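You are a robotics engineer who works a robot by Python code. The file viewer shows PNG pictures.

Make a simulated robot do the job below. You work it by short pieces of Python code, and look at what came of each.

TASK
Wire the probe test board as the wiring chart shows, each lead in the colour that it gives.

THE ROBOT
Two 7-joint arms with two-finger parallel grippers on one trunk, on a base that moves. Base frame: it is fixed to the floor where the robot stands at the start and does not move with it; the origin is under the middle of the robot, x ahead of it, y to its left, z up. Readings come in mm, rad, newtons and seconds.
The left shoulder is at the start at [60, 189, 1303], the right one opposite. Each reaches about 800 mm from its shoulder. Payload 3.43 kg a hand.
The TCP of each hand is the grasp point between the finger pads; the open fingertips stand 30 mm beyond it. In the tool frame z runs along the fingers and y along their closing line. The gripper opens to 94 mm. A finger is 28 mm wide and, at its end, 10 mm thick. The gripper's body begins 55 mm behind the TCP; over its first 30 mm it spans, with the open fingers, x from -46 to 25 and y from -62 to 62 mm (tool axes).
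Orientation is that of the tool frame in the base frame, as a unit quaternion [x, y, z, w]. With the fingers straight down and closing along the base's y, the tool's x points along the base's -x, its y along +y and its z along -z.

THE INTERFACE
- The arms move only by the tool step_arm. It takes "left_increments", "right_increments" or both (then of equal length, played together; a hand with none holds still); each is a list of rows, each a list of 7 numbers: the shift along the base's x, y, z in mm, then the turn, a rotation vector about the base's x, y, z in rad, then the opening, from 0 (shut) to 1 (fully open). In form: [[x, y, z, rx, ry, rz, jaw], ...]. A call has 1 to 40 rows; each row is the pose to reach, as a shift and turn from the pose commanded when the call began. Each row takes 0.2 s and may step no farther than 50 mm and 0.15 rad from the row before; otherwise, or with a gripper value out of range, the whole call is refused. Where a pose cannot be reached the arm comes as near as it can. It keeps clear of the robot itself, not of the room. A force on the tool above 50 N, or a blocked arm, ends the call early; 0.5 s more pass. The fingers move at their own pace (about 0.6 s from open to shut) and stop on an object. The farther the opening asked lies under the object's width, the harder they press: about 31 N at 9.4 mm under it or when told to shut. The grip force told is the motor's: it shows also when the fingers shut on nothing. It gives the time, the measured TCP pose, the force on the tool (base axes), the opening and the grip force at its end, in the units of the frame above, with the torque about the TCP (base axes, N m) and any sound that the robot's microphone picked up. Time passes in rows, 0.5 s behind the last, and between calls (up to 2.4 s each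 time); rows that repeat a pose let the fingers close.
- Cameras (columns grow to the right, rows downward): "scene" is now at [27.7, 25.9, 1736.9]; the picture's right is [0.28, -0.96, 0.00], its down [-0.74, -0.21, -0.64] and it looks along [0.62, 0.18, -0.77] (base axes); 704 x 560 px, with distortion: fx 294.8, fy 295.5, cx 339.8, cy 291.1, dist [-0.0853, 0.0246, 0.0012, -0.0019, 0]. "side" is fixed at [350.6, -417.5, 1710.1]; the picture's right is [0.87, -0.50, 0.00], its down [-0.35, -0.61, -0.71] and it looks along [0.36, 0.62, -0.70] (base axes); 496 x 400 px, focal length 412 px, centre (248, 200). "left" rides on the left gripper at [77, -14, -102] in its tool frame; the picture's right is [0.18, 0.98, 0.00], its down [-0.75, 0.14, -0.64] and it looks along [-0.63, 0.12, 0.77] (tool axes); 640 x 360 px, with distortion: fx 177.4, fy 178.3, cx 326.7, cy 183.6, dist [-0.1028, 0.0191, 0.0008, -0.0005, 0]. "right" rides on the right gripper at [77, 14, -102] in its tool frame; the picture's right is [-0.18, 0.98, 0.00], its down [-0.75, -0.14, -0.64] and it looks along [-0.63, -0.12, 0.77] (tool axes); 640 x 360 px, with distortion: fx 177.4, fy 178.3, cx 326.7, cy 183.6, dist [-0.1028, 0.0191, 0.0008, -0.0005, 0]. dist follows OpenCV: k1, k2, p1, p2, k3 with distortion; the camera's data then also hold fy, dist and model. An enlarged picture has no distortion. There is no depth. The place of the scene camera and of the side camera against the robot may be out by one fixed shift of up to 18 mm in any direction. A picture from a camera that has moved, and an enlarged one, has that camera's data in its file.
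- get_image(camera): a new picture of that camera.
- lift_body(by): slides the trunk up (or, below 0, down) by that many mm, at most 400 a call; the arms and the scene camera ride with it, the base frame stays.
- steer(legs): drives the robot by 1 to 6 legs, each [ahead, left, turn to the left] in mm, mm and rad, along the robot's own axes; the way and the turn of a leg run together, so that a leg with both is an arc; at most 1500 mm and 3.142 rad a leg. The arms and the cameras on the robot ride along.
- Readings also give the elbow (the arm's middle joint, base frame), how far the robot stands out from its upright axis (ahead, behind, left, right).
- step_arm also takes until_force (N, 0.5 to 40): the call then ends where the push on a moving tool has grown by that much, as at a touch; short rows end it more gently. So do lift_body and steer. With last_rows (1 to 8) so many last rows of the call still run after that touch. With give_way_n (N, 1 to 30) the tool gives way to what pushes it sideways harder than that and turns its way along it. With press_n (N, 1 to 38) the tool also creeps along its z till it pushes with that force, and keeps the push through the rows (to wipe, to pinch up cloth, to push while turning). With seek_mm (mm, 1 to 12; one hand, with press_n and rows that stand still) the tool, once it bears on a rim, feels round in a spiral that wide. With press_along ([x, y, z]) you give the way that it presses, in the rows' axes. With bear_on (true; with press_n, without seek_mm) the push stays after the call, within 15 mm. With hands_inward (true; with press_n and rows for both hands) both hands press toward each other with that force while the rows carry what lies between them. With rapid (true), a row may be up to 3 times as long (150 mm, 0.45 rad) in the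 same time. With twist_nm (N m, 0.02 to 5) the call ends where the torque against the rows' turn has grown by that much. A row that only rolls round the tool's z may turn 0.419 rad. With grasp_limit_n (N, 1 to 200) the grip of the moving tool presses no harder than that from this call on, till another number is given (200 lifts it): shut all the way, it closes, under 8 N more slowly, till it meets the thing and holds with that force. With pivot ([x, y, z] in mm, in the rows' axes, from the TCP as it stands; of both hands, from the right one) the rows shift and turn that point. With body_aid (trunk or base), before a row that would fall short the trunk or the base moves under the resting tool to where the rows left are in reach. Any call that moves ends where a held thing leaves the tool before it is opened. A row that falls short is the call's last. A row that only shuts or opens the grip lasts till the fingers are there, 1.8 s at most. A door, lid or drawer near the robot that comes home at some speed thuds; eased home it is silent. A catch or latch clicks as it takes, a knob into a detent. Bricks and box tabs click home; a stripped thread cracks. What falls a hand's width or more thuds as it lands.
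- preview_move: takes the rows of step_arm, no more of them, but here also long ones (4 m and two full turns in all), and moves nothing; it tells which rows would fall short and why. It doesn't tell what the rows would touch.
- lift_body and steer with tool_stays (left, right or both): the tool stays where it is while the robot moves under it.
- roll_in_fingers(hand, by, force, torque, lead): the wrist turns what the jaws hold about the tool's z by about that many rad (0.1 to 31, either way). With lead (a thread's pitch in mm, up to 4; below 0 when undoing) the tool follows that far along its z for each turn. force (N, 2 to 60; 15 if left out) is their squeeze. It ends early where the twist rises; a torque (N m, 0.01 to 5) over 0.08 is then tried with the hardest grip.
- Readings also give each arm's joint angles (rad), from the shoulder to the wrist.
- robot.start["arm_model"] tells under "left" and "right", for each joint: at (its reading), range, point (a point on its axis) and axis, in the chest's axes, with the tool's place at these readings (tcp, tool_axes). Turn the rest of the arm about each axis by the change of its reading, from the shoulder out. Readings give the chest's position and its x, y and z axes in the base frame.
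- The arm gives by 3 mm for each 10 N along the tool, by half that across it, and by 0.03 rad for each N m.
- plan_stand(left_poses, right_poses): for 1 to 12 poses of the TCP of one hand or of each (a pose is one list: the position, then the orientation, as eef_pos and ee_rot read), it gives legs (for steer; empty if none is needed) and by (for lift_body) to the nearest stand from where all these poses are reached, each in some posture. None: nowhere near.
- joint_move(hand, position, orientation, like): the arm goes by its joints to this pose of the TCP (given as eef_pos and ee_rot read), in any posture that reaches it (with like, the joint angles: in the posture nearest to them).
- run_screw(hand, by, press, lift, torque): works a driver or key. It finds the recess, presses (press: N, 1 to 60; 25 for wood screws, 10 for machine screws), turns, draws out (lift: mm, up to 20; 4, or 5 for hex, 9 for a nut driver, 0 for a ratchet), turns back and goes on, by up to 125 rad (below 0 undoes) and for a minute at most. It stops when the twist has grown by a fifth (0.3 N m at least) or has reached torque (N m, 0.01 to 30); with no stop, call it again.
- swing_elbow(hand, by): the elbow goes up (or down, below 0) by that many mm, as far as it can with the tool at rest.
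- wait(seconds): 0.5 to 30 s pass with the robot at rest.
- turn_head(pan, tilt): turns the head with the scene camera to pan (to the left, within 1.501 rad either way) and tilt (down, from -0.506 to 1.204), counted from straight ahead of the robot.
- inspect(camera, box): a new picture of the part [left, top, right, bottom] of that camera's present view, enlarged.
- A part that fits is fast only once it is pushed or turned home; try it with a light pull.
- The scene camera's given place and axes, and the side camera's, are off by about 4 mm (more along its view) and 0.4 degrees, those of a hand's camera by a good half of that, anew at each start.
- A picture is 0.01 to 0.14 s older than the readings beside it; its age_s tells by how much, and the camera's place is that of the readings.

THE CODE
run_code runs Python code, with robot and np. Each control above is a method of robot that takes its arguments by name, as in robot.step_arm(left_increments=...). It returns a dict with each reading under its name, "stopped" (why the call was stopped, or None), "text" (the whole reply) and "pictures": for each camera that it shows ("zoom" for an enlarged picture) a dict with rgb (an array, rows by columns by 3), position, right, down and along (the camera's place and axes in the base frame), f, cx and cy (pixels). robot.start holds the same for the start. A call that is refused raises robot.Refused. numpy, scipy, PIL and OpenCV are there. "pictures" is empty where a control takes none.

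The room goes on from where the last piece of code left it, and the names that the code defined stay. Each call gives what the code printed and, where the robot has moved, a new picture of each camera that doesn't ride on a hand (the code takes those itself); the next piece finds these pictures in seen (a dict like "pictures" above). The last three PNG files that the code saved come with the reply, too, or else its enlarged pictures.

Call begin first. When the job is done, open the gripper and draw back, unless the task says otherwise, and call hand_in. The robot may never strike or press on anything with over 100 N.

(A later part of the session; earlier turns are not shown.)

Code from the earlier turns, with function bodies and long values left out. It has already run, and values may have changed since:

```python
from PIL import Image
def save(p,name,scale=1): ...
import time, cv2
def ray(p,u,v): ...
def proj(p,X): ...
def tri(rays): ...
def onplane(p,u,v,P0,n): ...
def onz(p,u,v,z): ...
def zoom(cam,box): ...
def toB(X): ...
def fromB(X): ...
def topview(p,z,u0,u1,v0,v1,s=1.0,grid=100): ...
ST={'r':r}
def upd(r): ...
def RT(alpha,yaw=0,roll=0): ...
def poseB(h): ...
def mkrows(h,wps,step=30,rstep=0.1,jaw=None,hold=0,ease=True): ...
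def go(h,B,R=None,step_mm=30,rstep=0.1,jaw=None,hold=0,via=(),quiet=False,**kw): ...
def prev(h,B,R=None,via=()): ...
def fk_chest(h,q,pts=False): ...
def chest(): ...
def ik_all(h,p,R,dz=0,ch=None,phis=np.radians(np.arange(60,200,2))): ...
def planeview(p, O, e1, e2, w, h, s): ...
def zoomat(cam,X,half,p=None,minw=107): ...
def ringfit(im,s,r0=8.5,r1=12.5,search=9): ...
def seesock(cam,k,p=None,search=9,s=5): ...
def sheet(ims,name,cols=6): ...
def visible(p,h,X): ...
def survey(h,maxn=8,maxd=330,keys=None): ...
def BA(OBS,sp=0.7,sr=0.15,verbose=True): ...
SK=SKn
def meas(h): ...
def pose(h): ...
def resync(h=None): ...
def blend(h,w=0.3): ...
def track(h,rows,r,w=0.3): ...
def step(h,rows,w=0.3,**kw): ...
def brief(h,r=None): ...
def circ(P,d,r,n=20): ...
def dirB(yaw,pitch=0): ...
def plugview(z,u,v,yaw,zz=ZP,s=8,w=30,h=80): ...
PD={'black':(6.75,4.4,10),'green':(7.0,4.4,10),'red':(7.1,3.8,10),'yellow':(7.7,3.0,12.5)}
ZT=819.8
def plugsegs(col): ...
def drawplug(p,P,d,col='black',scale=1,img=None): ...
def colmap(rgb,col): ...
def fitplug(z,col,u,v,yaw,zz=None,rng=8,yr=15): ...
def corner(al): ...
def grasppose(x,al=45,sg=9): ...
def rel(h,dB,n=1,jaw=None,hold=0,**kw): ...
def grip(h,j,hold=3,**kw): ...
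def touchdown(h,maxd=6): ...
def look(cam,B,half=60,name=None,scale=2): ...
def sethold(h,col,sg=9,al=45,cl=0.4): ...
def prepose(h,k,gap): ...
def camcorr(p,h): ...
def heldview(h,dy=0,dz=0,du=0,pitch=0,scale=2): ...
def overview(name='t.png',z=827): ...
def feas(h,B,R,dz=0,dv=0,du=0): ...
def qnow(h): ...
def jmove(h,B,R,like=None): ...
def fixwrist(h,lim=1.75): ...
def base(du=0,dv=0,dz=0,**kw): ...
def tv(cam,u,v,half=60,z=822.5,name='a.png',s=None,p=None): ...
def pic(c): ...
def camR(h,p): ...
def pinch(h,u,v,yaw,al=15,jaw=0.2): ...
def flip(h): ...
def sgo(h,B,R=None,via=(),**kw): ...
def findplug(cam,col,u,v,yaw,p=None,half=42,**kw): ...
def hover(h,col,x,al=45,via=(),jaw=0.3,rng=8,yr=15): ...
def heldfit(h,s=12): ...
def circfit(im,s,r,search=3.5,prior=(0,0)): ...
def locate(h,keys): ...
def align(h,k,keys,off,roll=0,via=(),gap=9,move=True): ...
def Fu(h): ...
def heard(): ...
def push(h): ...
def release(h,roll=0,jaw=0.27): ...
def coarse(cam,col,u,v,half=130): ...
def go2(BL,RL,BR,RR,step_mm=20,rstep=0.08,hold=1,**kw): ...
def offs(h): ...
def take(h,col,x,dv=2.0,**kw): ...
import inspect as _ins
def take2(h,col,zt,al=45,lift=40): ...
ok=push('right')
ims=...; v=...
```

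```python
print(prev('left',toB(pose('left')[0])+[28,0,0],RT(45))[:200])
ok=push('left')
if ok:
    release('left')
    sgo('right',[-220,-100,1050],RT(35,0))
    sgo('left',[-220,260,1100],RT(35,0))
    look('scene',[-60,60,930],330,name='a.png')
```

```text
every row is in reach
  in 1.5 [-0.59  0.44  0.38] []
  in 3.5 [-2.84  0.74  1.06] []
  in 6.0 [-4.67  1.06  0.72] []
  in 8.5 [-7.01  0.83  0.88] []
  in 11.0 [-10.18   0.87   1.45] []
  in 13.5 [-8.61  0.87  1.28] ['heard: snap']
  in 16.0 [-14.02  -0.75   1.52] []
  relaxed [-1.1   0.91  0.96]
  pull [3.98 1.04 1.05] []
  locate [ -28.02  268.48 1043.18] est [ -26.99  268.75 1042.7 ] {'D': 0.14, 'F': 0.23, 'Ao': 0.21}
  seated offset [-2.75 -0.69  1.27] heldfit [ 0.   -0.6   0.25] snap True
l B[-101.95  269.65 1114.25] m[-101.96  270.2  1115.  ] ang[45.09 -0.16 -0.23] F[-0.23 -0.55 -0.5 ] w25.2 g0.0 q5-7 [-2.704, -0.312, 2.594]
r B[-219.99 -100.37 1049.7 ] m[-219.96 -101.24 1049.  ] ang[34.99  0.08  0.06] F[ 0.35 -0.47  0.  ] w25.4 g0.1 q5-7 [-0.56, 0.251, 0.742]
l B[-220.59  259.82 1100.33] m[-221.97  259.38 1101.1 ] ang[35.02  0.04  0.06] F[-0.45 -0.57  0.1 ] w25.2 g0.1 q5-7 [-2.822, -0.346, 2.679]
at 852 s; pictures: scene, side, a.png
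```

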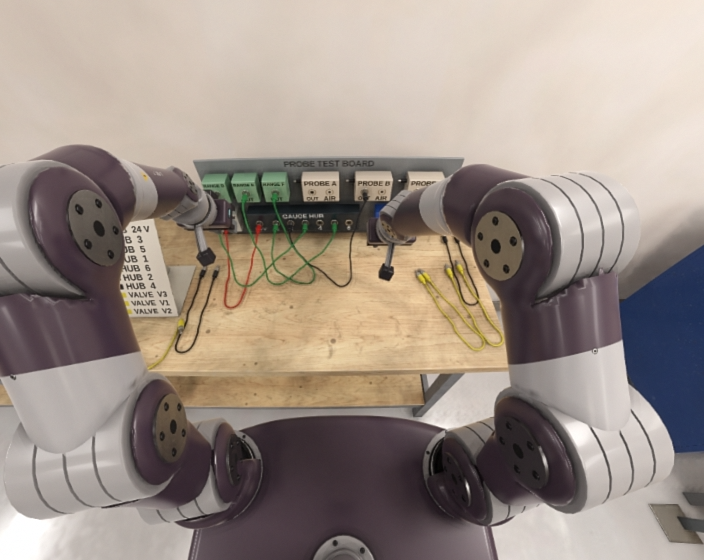

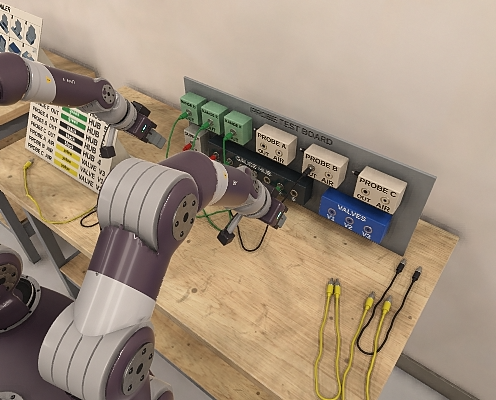

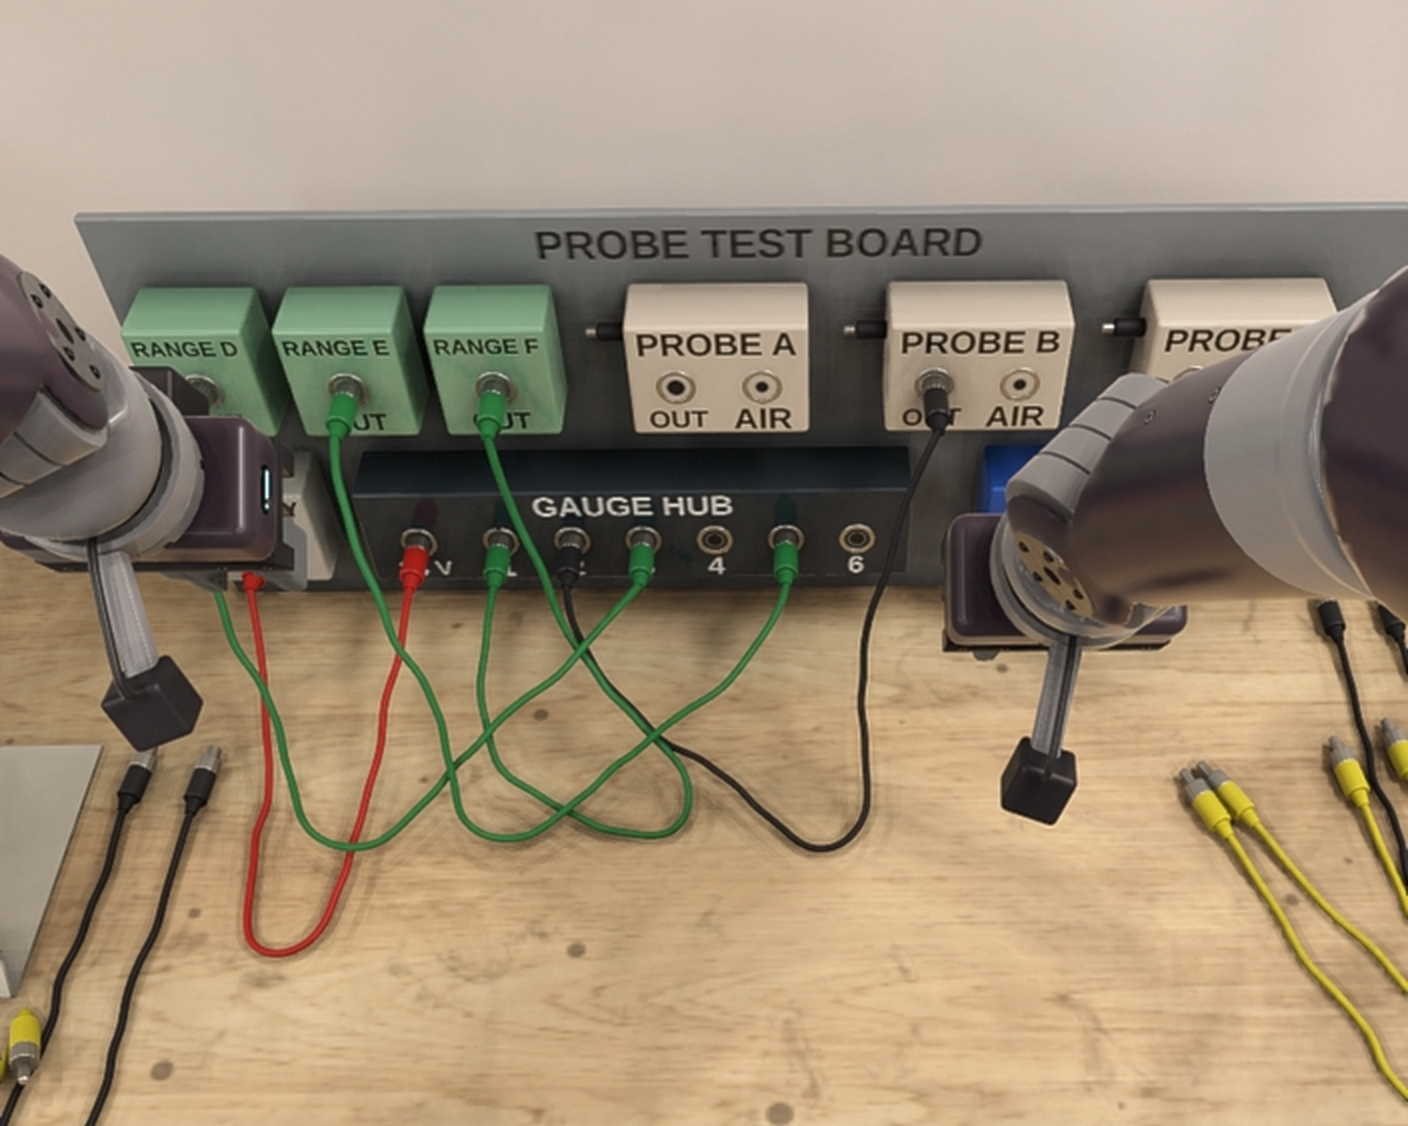

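```python
p=pic('scene')
print(p.keys())
def pixB(p,x,y,z):
    K=np.array([[p['f'],0,p['cx']],[0,p.get('fy',p['f']),p['cy']],[0,0,1]])
    n=cv2.undistortPoints(np.array([[[x,y]]],float),K,np.array(p.get('dist',[0]*5),float))[0,0]
    d=np.array(p['right'])*n[0]+np.array(p['down'])*n[1]+np.array(p['along']); o=np.array(p['position'])
    return toB(o+d*(z-o[2])/d[2])
for xy in [(600,340),(668,442),(680,520)]: print(pixB(p,*xy,0))
print(ST['r']['text'][-900:])
flip('left'); brief('left')
```

```text
dict_keys(['position', 'right', 'down', 'along', 'f', 'cx', 'cy', 'fy', 'dist', 'model', 'age_s', 'rgb'])
[   10.93 -1594.3      0.  ]
[ -549.74 -1650.17     0.  ]
[ -842.41 -1484.22     0.  ]
061, 0.295]
left_ft_force: [-0.2, -0.7, 0.1]
left_ft_torque: [0.0, 0.05, -0.02]
left_gripper_width: 25.2
left_gripper_force: 0.1
left_joint angles: [0.201, 0.056, 0.414, 1.738, -2.822, -0.346, 2.679]
left_elbow: [255.8, 244.3, 1405.4]
right_eef_pos: [702.4, 91.6, 1049.3]
right_ee_rot: [-0.189, 0.935, 0.06, 0.294]
right_ft_force: [0.3, -0.2, 0.6]
right_ft_torque: [-0.03, -0.04, 0.01]
right_gripper_width: 25.4
right_gripper_force: 0.1
right_joint angles: [-0.246, 0.068, 0.607, 1.651, -0.559, 0.253, 0.742]
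right_elbow: [413.9, -86.3, 1380.7]
left joints allow a turn about the tool's z of: [5.585, -0.349]
trunk travel left (down, up): [-688.0, 302.0]
robot x, y, heading: [176.3, -13.7, 0.388]
stands out: [555.0, 259.0, 309.0, 268.0]
chest position: [178.2, -12.5, 1119.6]
chest axes: [[0.9257, 0.3783, -0.0014], [-0.3783, 0.9257, -0.0004], [0.0012, 0.0009, 1.0]]
head pan, tilt: [-0.002, 0.949]
l B[-220.81  259.54 1100.5 ] m[-221.31  258.89 1100.9 ] ang[35.   -0.04  0.  ] F[-0.68 -0.59 -0.5 ] w25.2 g0.1 q5-7 [0.332, 0.36, -0.475]
l B[-220.81  259.54 1100.5 ] m[-221.31  258.89 1100.9 ] ang[35.   -0.04  0.  ] F[-0.68 -0.59 -0.5 ] w25.2 g0.1 q5-7 [0.332, 0.36, -0.475]
at 856 s; pictures: scene, side
```

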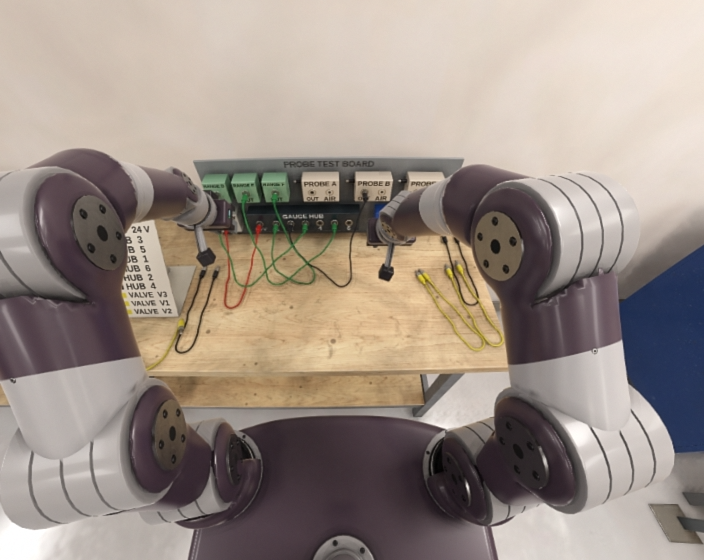

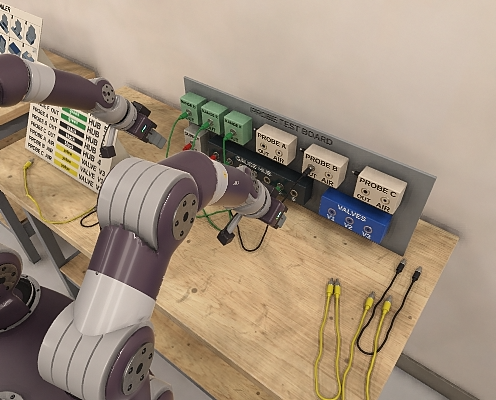

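```python
base(dv=-200)
sgo('right',[-270,-330,960],RT(30,0),hold=2)
tv('right',-200,-310,130,name='a.png')
overview()
```

```text
steer None
base [-744.63 -196.92 1118.9 ] 0.39
l B[-222.8    60.18 1101.8 ] m[-222.8    60.18 1101.8 ] ang[34.97 -0.08 -0.07] F[ 0.15 -0.16 -0.07] w25.2 g0.0 q5-7 [0.33, 0.361, -0.473]
r B[-221.18 -299.3  1050.6 ] m[-221.18 -299.3  1050.6 ] ang[34.92  0.33  0.06] F[ 0.07 -0.03 -0.13] w25.4 g0.0 q5-7 [-0.564, 0.251, 0.747]
r B[-270.08 -330.2   959.88] m[-270.26 -330.68  959.6 ] ang[30.06 -0.04  0.09] F[ 0.47  0.21 -0.24] w25.4 g0.0 q5-7 [-0.81, 0.117, 0.965]
at 860 s; pictures: scene, side, a.png, t.png
```

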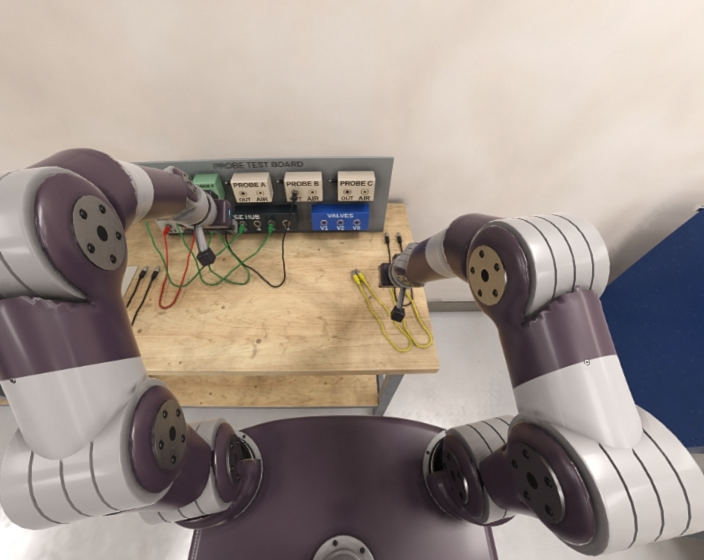

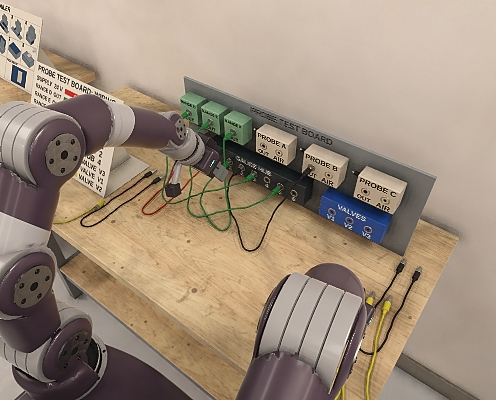

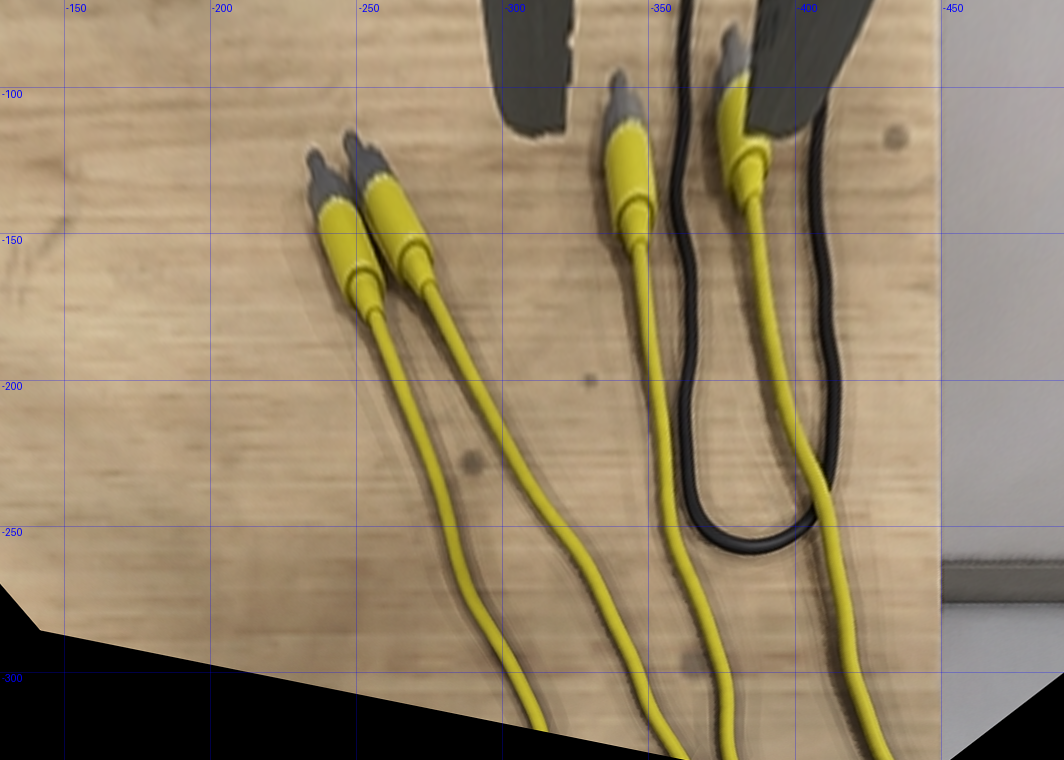

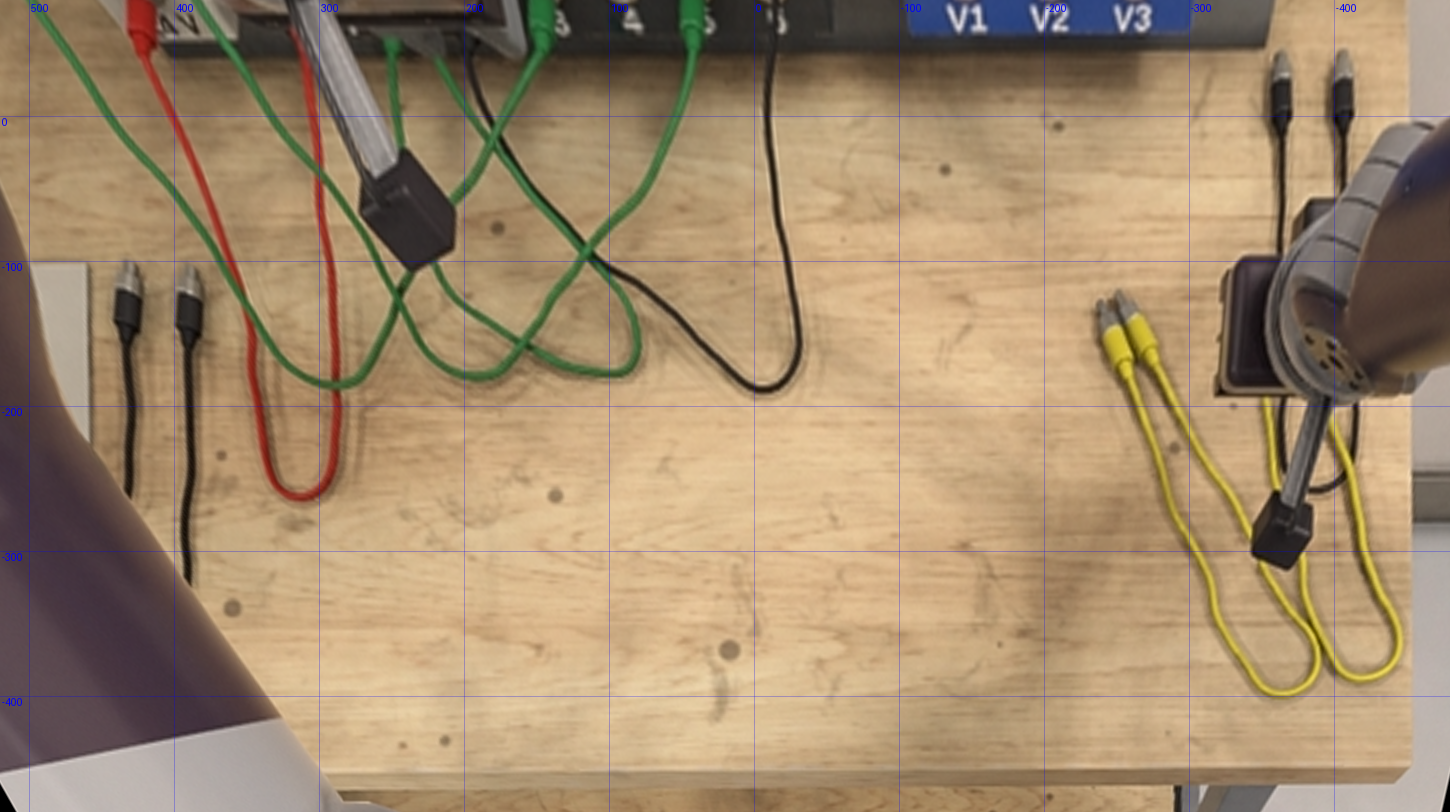

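```python
sgo('right',[-230,-500,1060],RT(35,0))
sgo('left',[-215,-268,925],RT(25,20),via=[([-230,-150,1020],RT(25,10))],jaw=0.14,hold=2)
x1,q,im=findplug('left','yellow',-158,-248,20,rng=6,yr=10)
tv('left',-190,-270,70,name='a.png')
Image.fromarray(im).save('b.png')
```

```text
r B[-230.05 -499.96 1059.79] m[-230.16 -499.88 1059.3 ] ang[34.99 -0.06 -0.01] F[-0.68  0.18  0.6 ] w25.4 g0.2 q5-7 [-2.271, -0.236, 2.023]
l B[-215.02 -268.34  924.1 ] m[-215.06 -269.14  922.  ] ang[25.1  20.06  0.12] F[ 0.14 -0.14  0.09] w13.4 g0.0 q5-7 [-0.614, 0.674, 1.447]
  find left yellow [-164.41 -249.46   19.65] 0.79
at 867 s; pictures: scene, side, a.png, b.png
```

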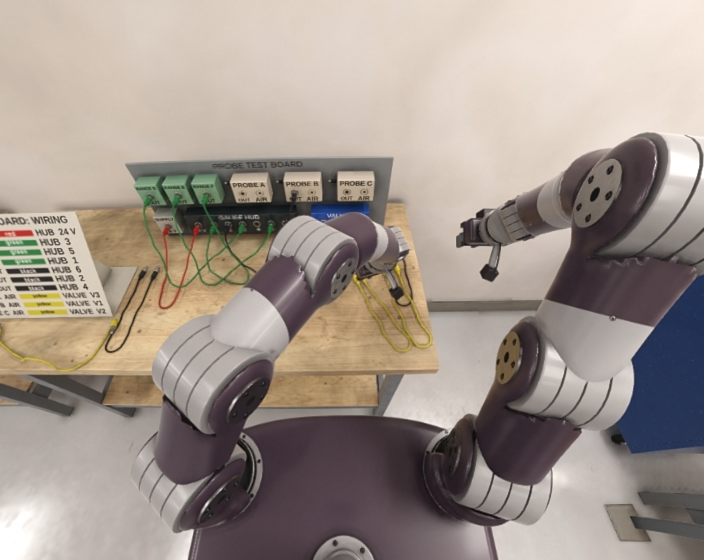

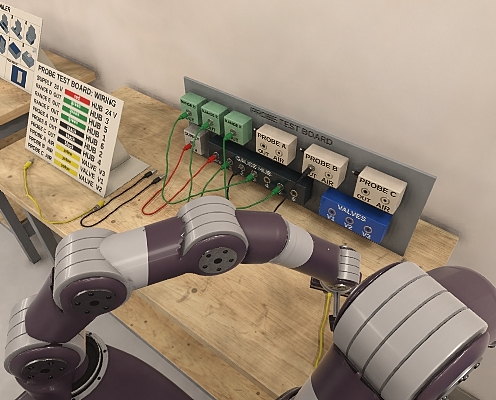

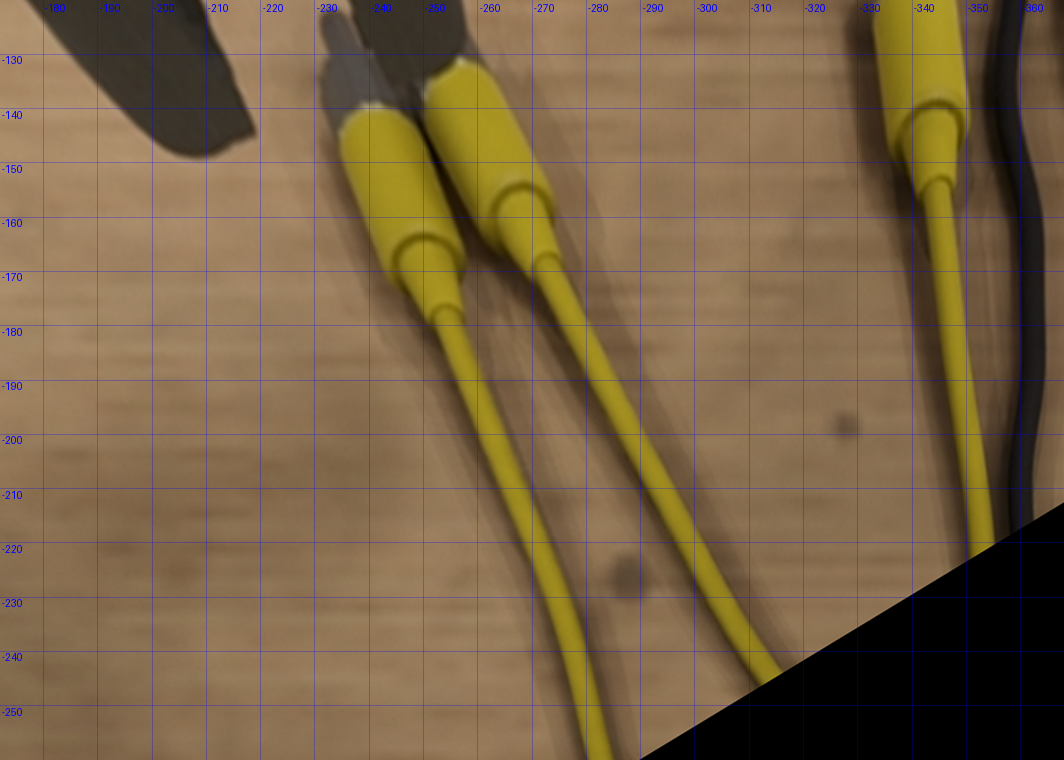

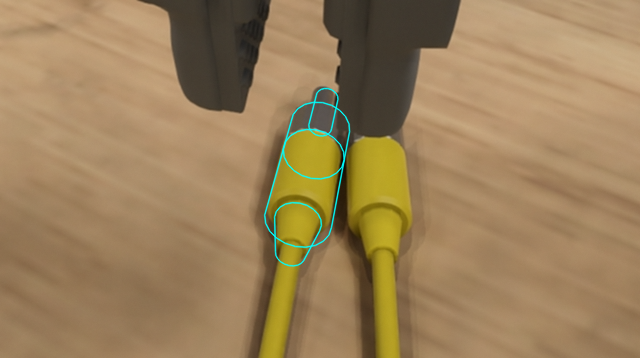

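```python
def slide_to(h,x,al0,al=45,jaw=0.3,clear=2.5,n=6):
    # keep finger corner 'clear' mm above table while tilting al0->al and moving to the grasp pose of x
    b0=toB(pose(h)[0]); d=np.array([np.cos(np.radians(x[2])),np.sin(np.radians(x[2])),0])
    c0=b0+d*corner(al0)[0]; c1=grasppose(x,al)+d*corner(al)[0]; via=[]
    for i in range(1,n+1):
        t=i/n; a=al0+(al-al0)*t; c=c0+(c1-c0)*t; B=c-d*corner(a)[0]; B[2]=ZT+corner(a)[1]+clear; via.append((B,RT(a,x[2])))
    sgo(h,*via[-1],via=via[:-1],jaw=jaw,hold=2,rstep=0.12)
pinch('left',-215,-268,21,al=15,jaw=0.15)
if ST['r']['left_gripper_width']>2:
    rel('left',[0,0,2],1)
    sgo('left',[-203,-165,855.5],RT(15,10),step_mm=10,rstep=0.06,hold=1)
    look('side',[-170,-200,825],120,name='b.png')
    look('scene',[-200,-200,825],150,name='a.png')
```

```text
l B[-212.54 -266.97  854.77] m[-211.79 -266.49  853.3 ] ang[14.97 21.01  0.03] F[ 0.54 -0.01  0.  ] w13.4 g0.1 q5-7 [-0.342, 0.672, 1.199]
touch True 0.4987585798925238
l B[-212.2  -267.13  853.  ] m[-212.06 -267.14  852.9 ] ang[14.92 21.02  0.05] F[-0.15  0.07  0.16] w3.9 g31.7 q5-7 [-0.344, 0.672, 1.201]
l B[-203.16 -164.84  855.35] m[-203.55 -164.46  855.  ] ang[15.01 10.04 -0.06] F[ 0.1  0.5 -0.2] w3.9 g30.6 q5-7 [-0.312, 0.44, 0.808]
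at 876 s; pictures: scene, side, b.png, a.png
```

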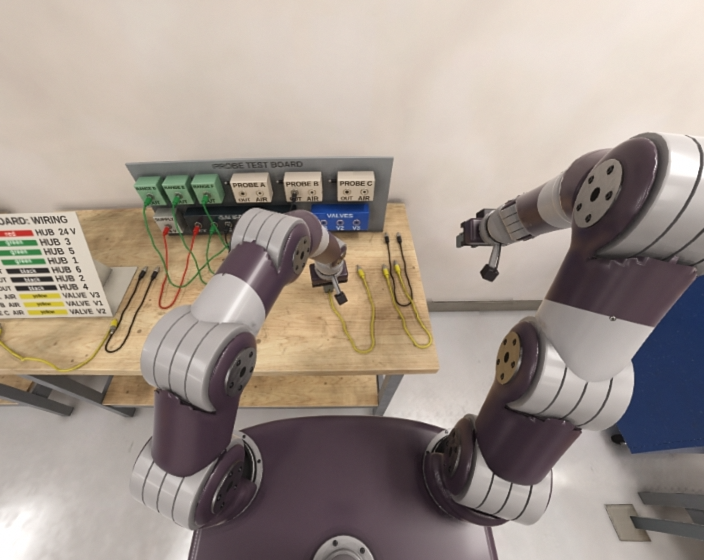

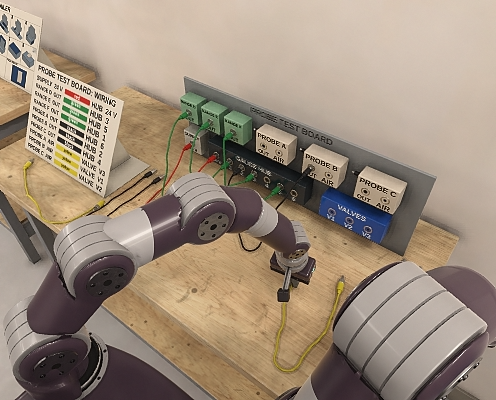

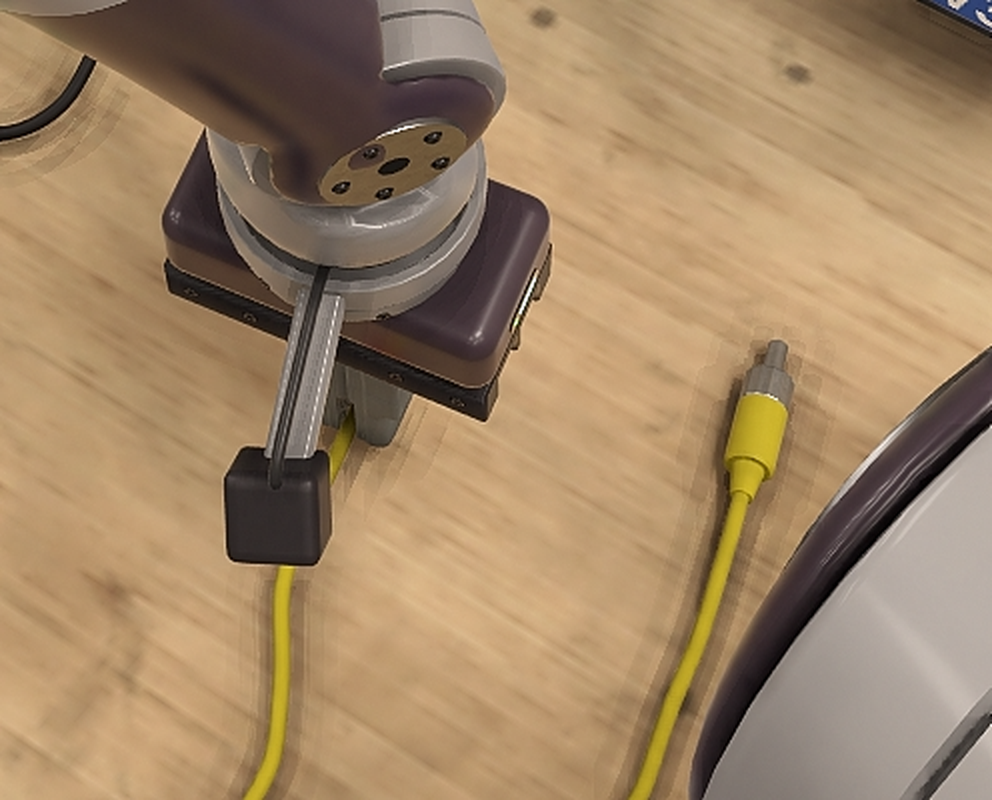

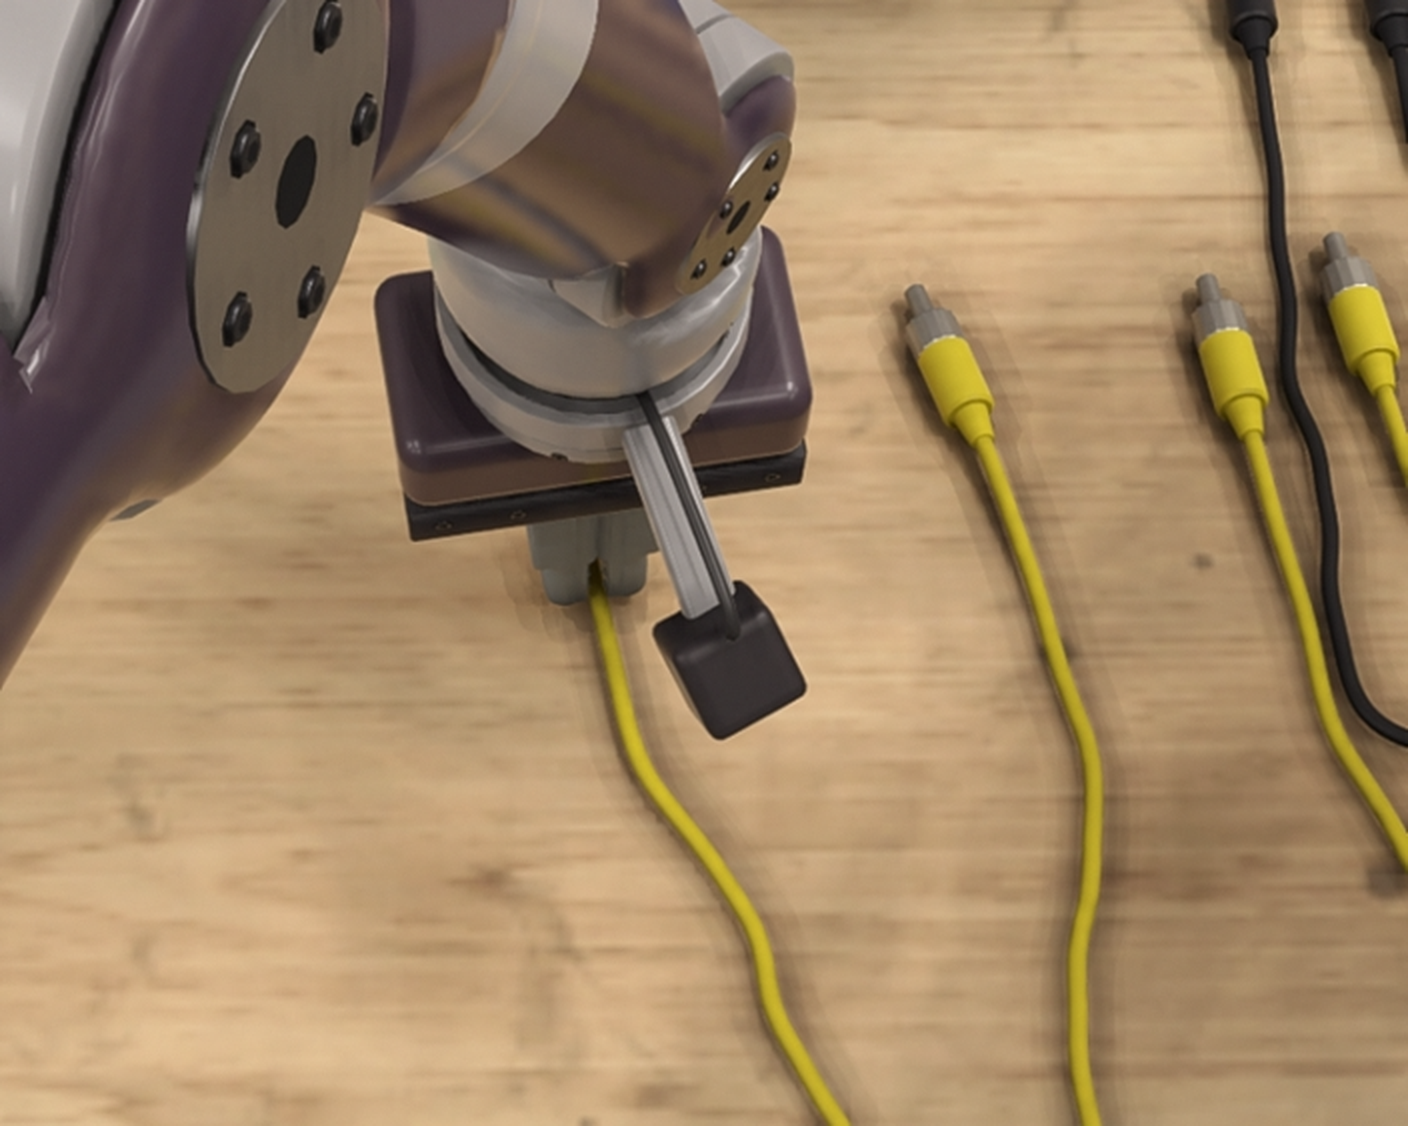

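```python
rel('left',[0,0,-1.5],1)
grip('left',0.3,3)
tv('left',-200,-165,60,name='a.png')
robot.wait(seconds=3)
tv('left',-200,-165,60,name='b.png')
```

```text
at 880 s; pictures: scene, side, a.png, b.png
```

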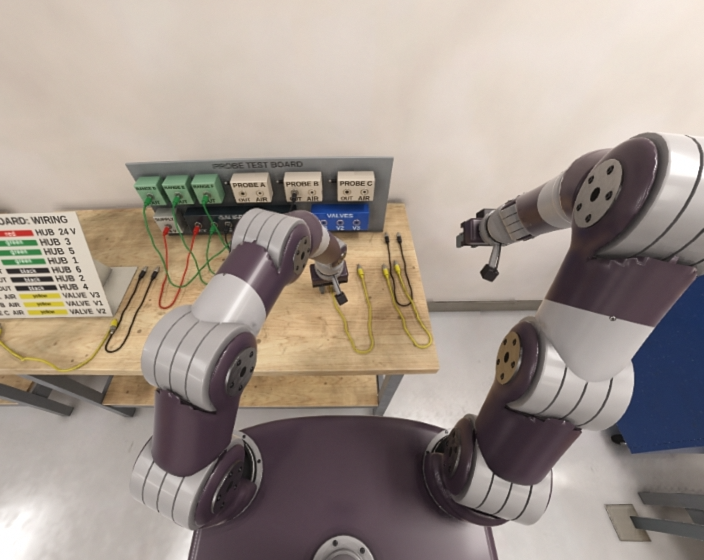

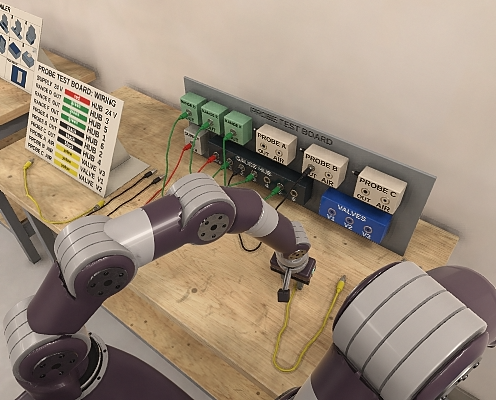

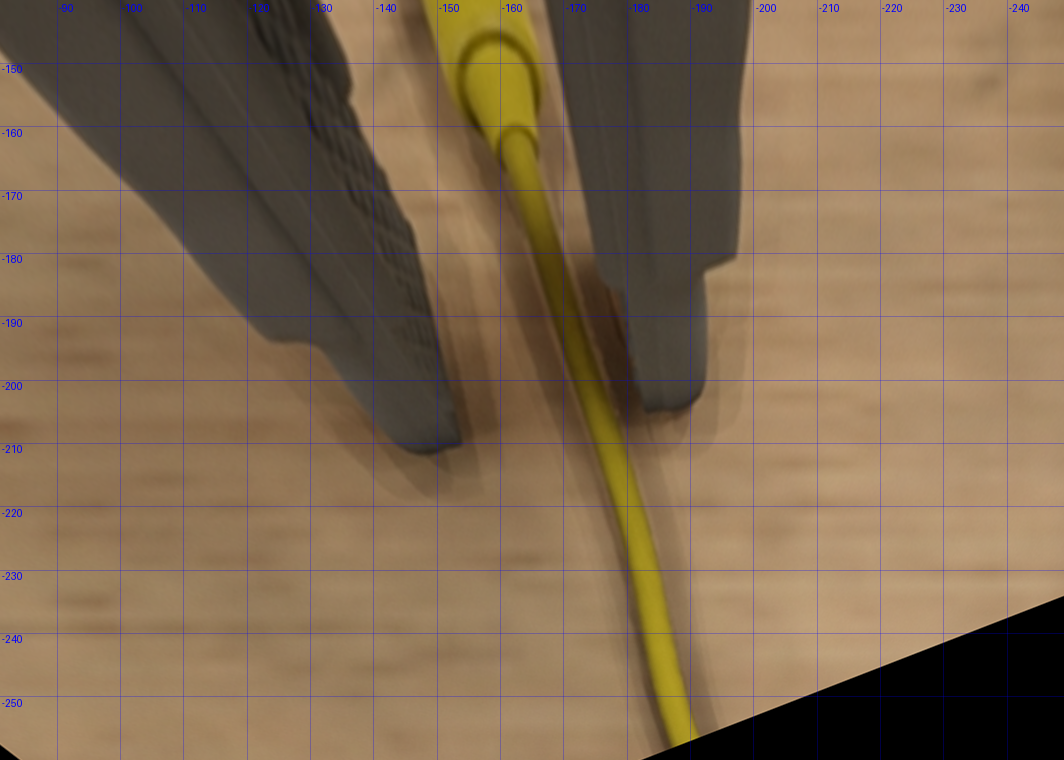

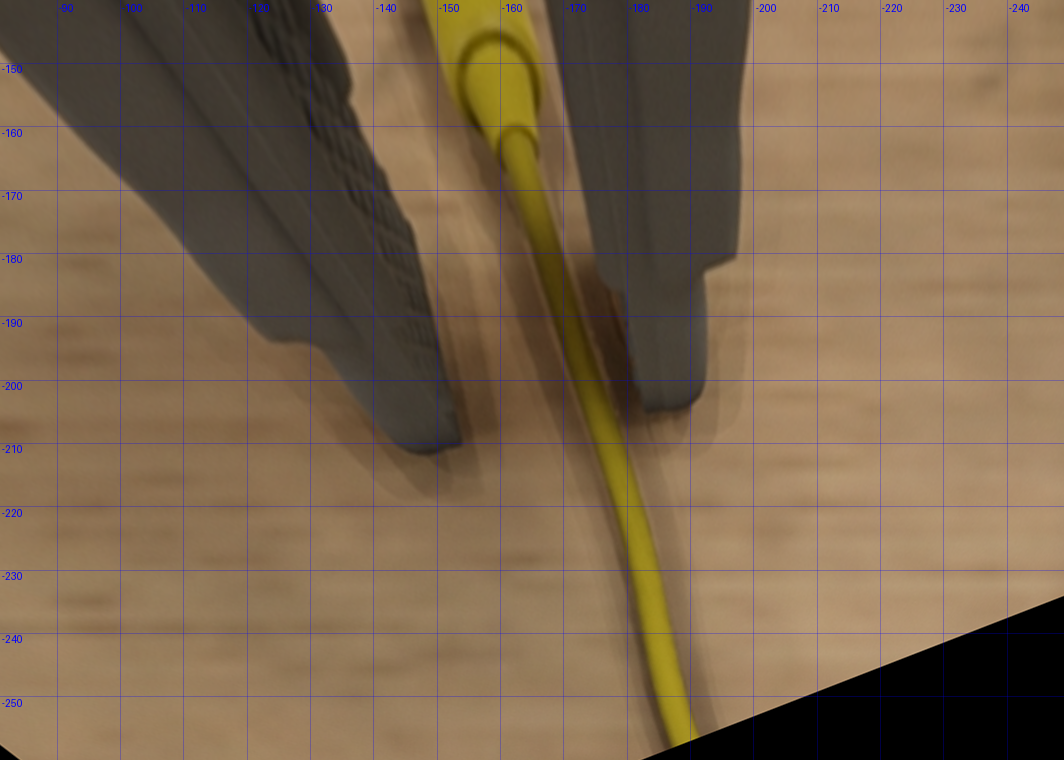

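```python
rel('left',[0,0,35],2)
x,q,im=hover('left','yellow',[-146,-158,15],rng=8)
xl=x
Image.fromarray(im).resize((1280,716)).save('a.png')
```

```text
l B[-154.69 -159.87  910.88] m[-155.11 -158.9   910.8 ] ang[45.   14.93  0.03] F[0.48 0.26 0.47] w28.0 g0.0 q5-7 [-1.384, 0.487, 1.901]
  find left yellow [-145.25 -156.65   15.83] 0.77
at 884 s; pictures: scene, side, a.png
```

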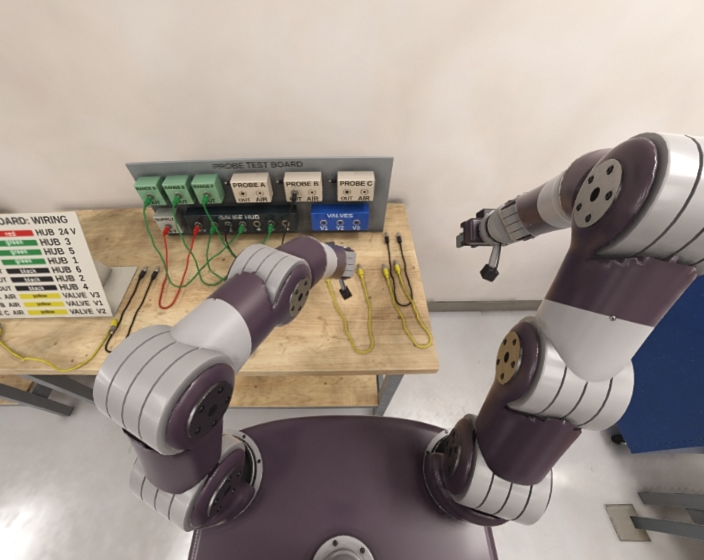

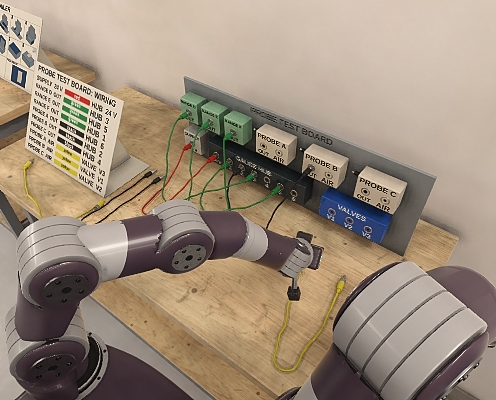

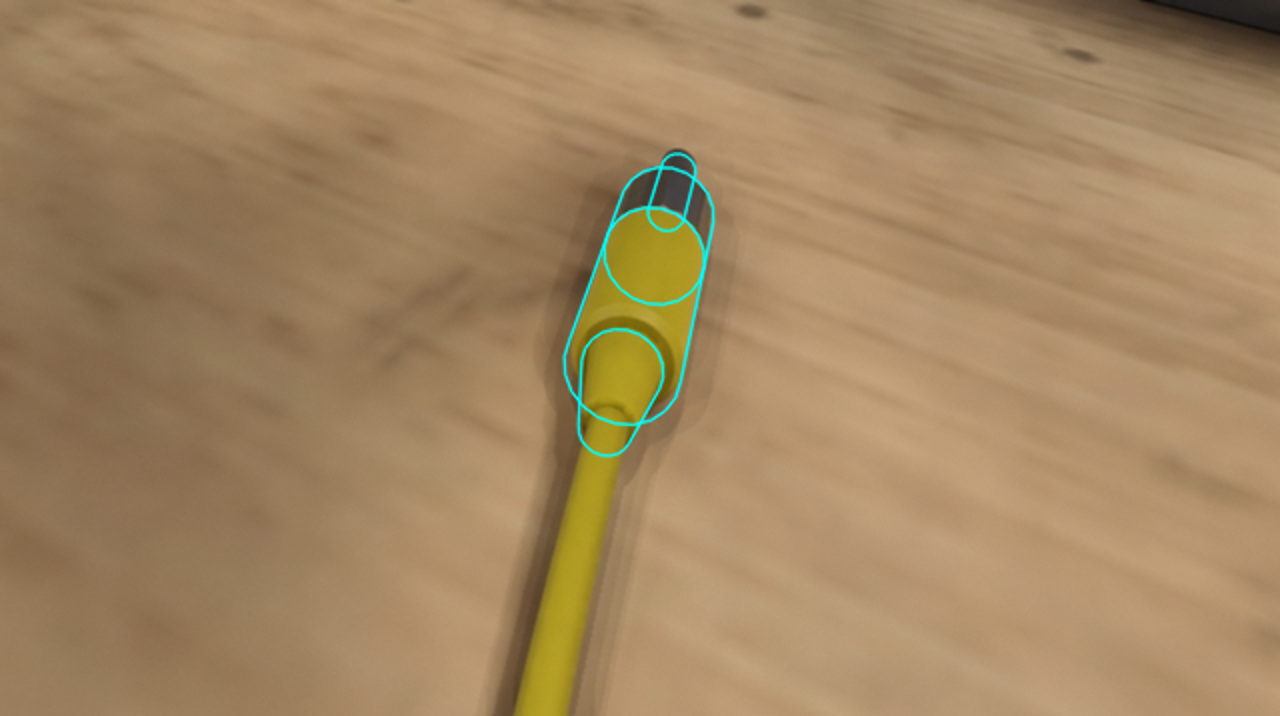

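```python
v=take('left','yellow',xl,dv=1.0)
Image.fromarray(v).resize((720,720)).save('a.png')
sgo('left',[-165,-70,925],RT(45,5),step_mm=18,hold=3)
c=coarse('scene','yellow',-145,-260,half=70)
look('side',toB(pose('left')[0])+[20,0,-24],50,name='b.png')
```

```text
touch True -0.0
l B[-158.45 -159.74  891.3 ] m[-158.09 -160.59  891.7 ] ang[44.95 15.84  0.21] F[ 0.18 -0.62 -1.1 ] w13.1 g31.0 q5-7 [-1.398, 0.503, 1.939]
  heldfit dv -0.30 dz 0.10 sc 4.0
l B[-165.11  -69.57  925.09] m[-165.37  -68.57  925.3 ] ang[45.01  5.03 -0.02] F[ 0.   -0.13 -0.36] w13.1 g31.1 q5-7 [-1.672, 0.195, 1.874]
  coarse [-124.18 -262.16  -15.  ] 0.68
at 893 s; pictures: scene, side, a.png, b.png
```

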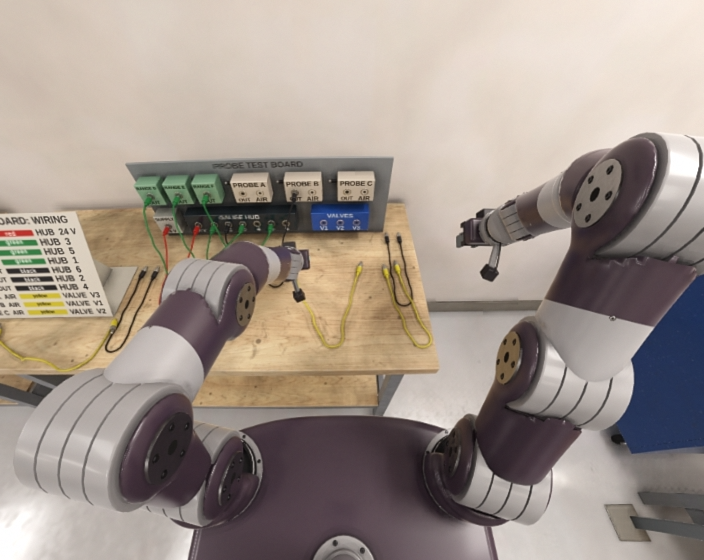

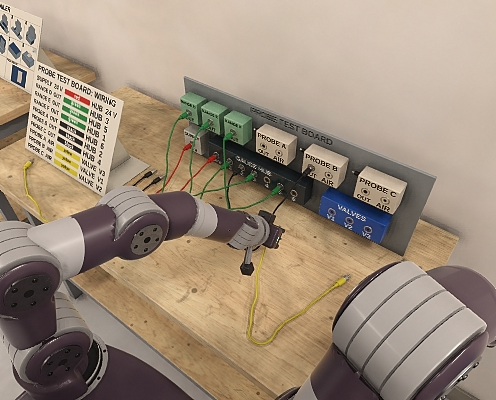

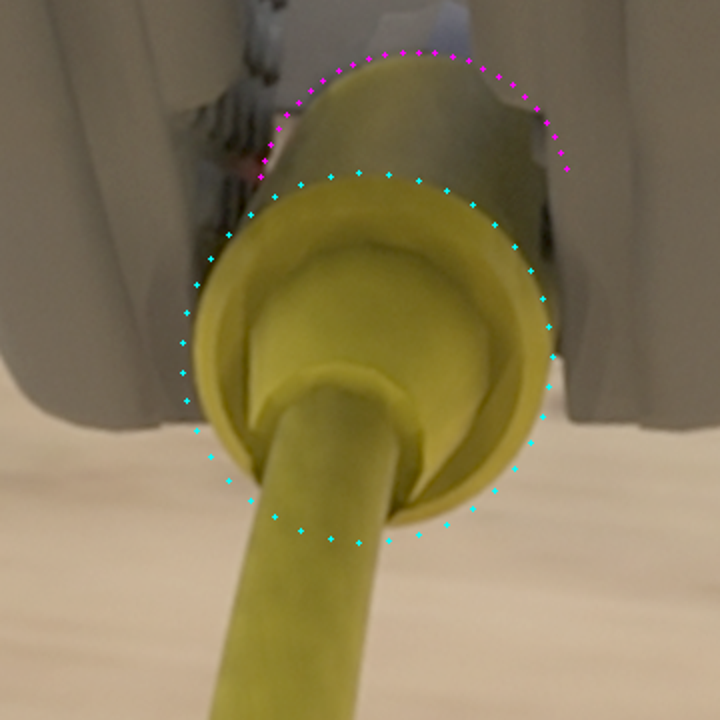

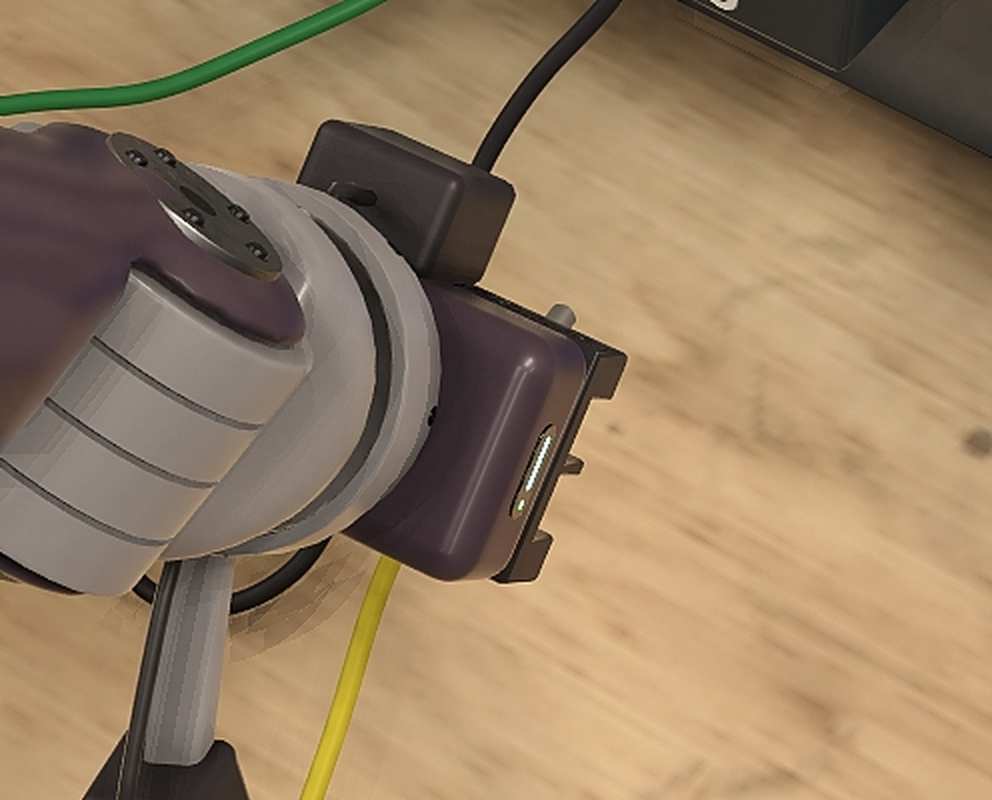

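```python
src=_ins.getsource(heldfit).replace("r=PD[col][0]","r=PD[col][0]+(0.3 if col=='yellow' else 0)")
exec(src)
PD['yellow']=(7.0,3.0,12.5)
sethold('left','yellow'); v=heldfit('left')[1]
flip('right') if qnow('right')[5]<0 else None
x,q,im=hover('right','yellow',[-128,-261,-20],via=[([-200,-330,1000],RT(35,-10))],rng=8)
xr=x
sheet([v,im],'a.png',cols=2)
```

```text
heldfit dv -0.60 dz 1.00 sc 5.5
r B[-230.2  -499.83 1059.58] m[-230.55 -499.5  1059.1 ] ang[34.94 -0.03  0.08] F[-0.12  0.48 -1.  ] w25.4 g0.0 q5-7 [0.878, 0.237, -1.126]
r B[-135.99 -258.17  910.7 ] m[-135.32 -258.6   910.2 ] ang[ 45.05 -20.05  -0.07] F[0.37 0.11 0.09] w28.5 g0.1 q5-7 [1.499, -0.515, -0.899]
  find right yellow [-125.53 -256.51  -18.76] 0.9
at 900 s; pictures: scene, side, a.png
```

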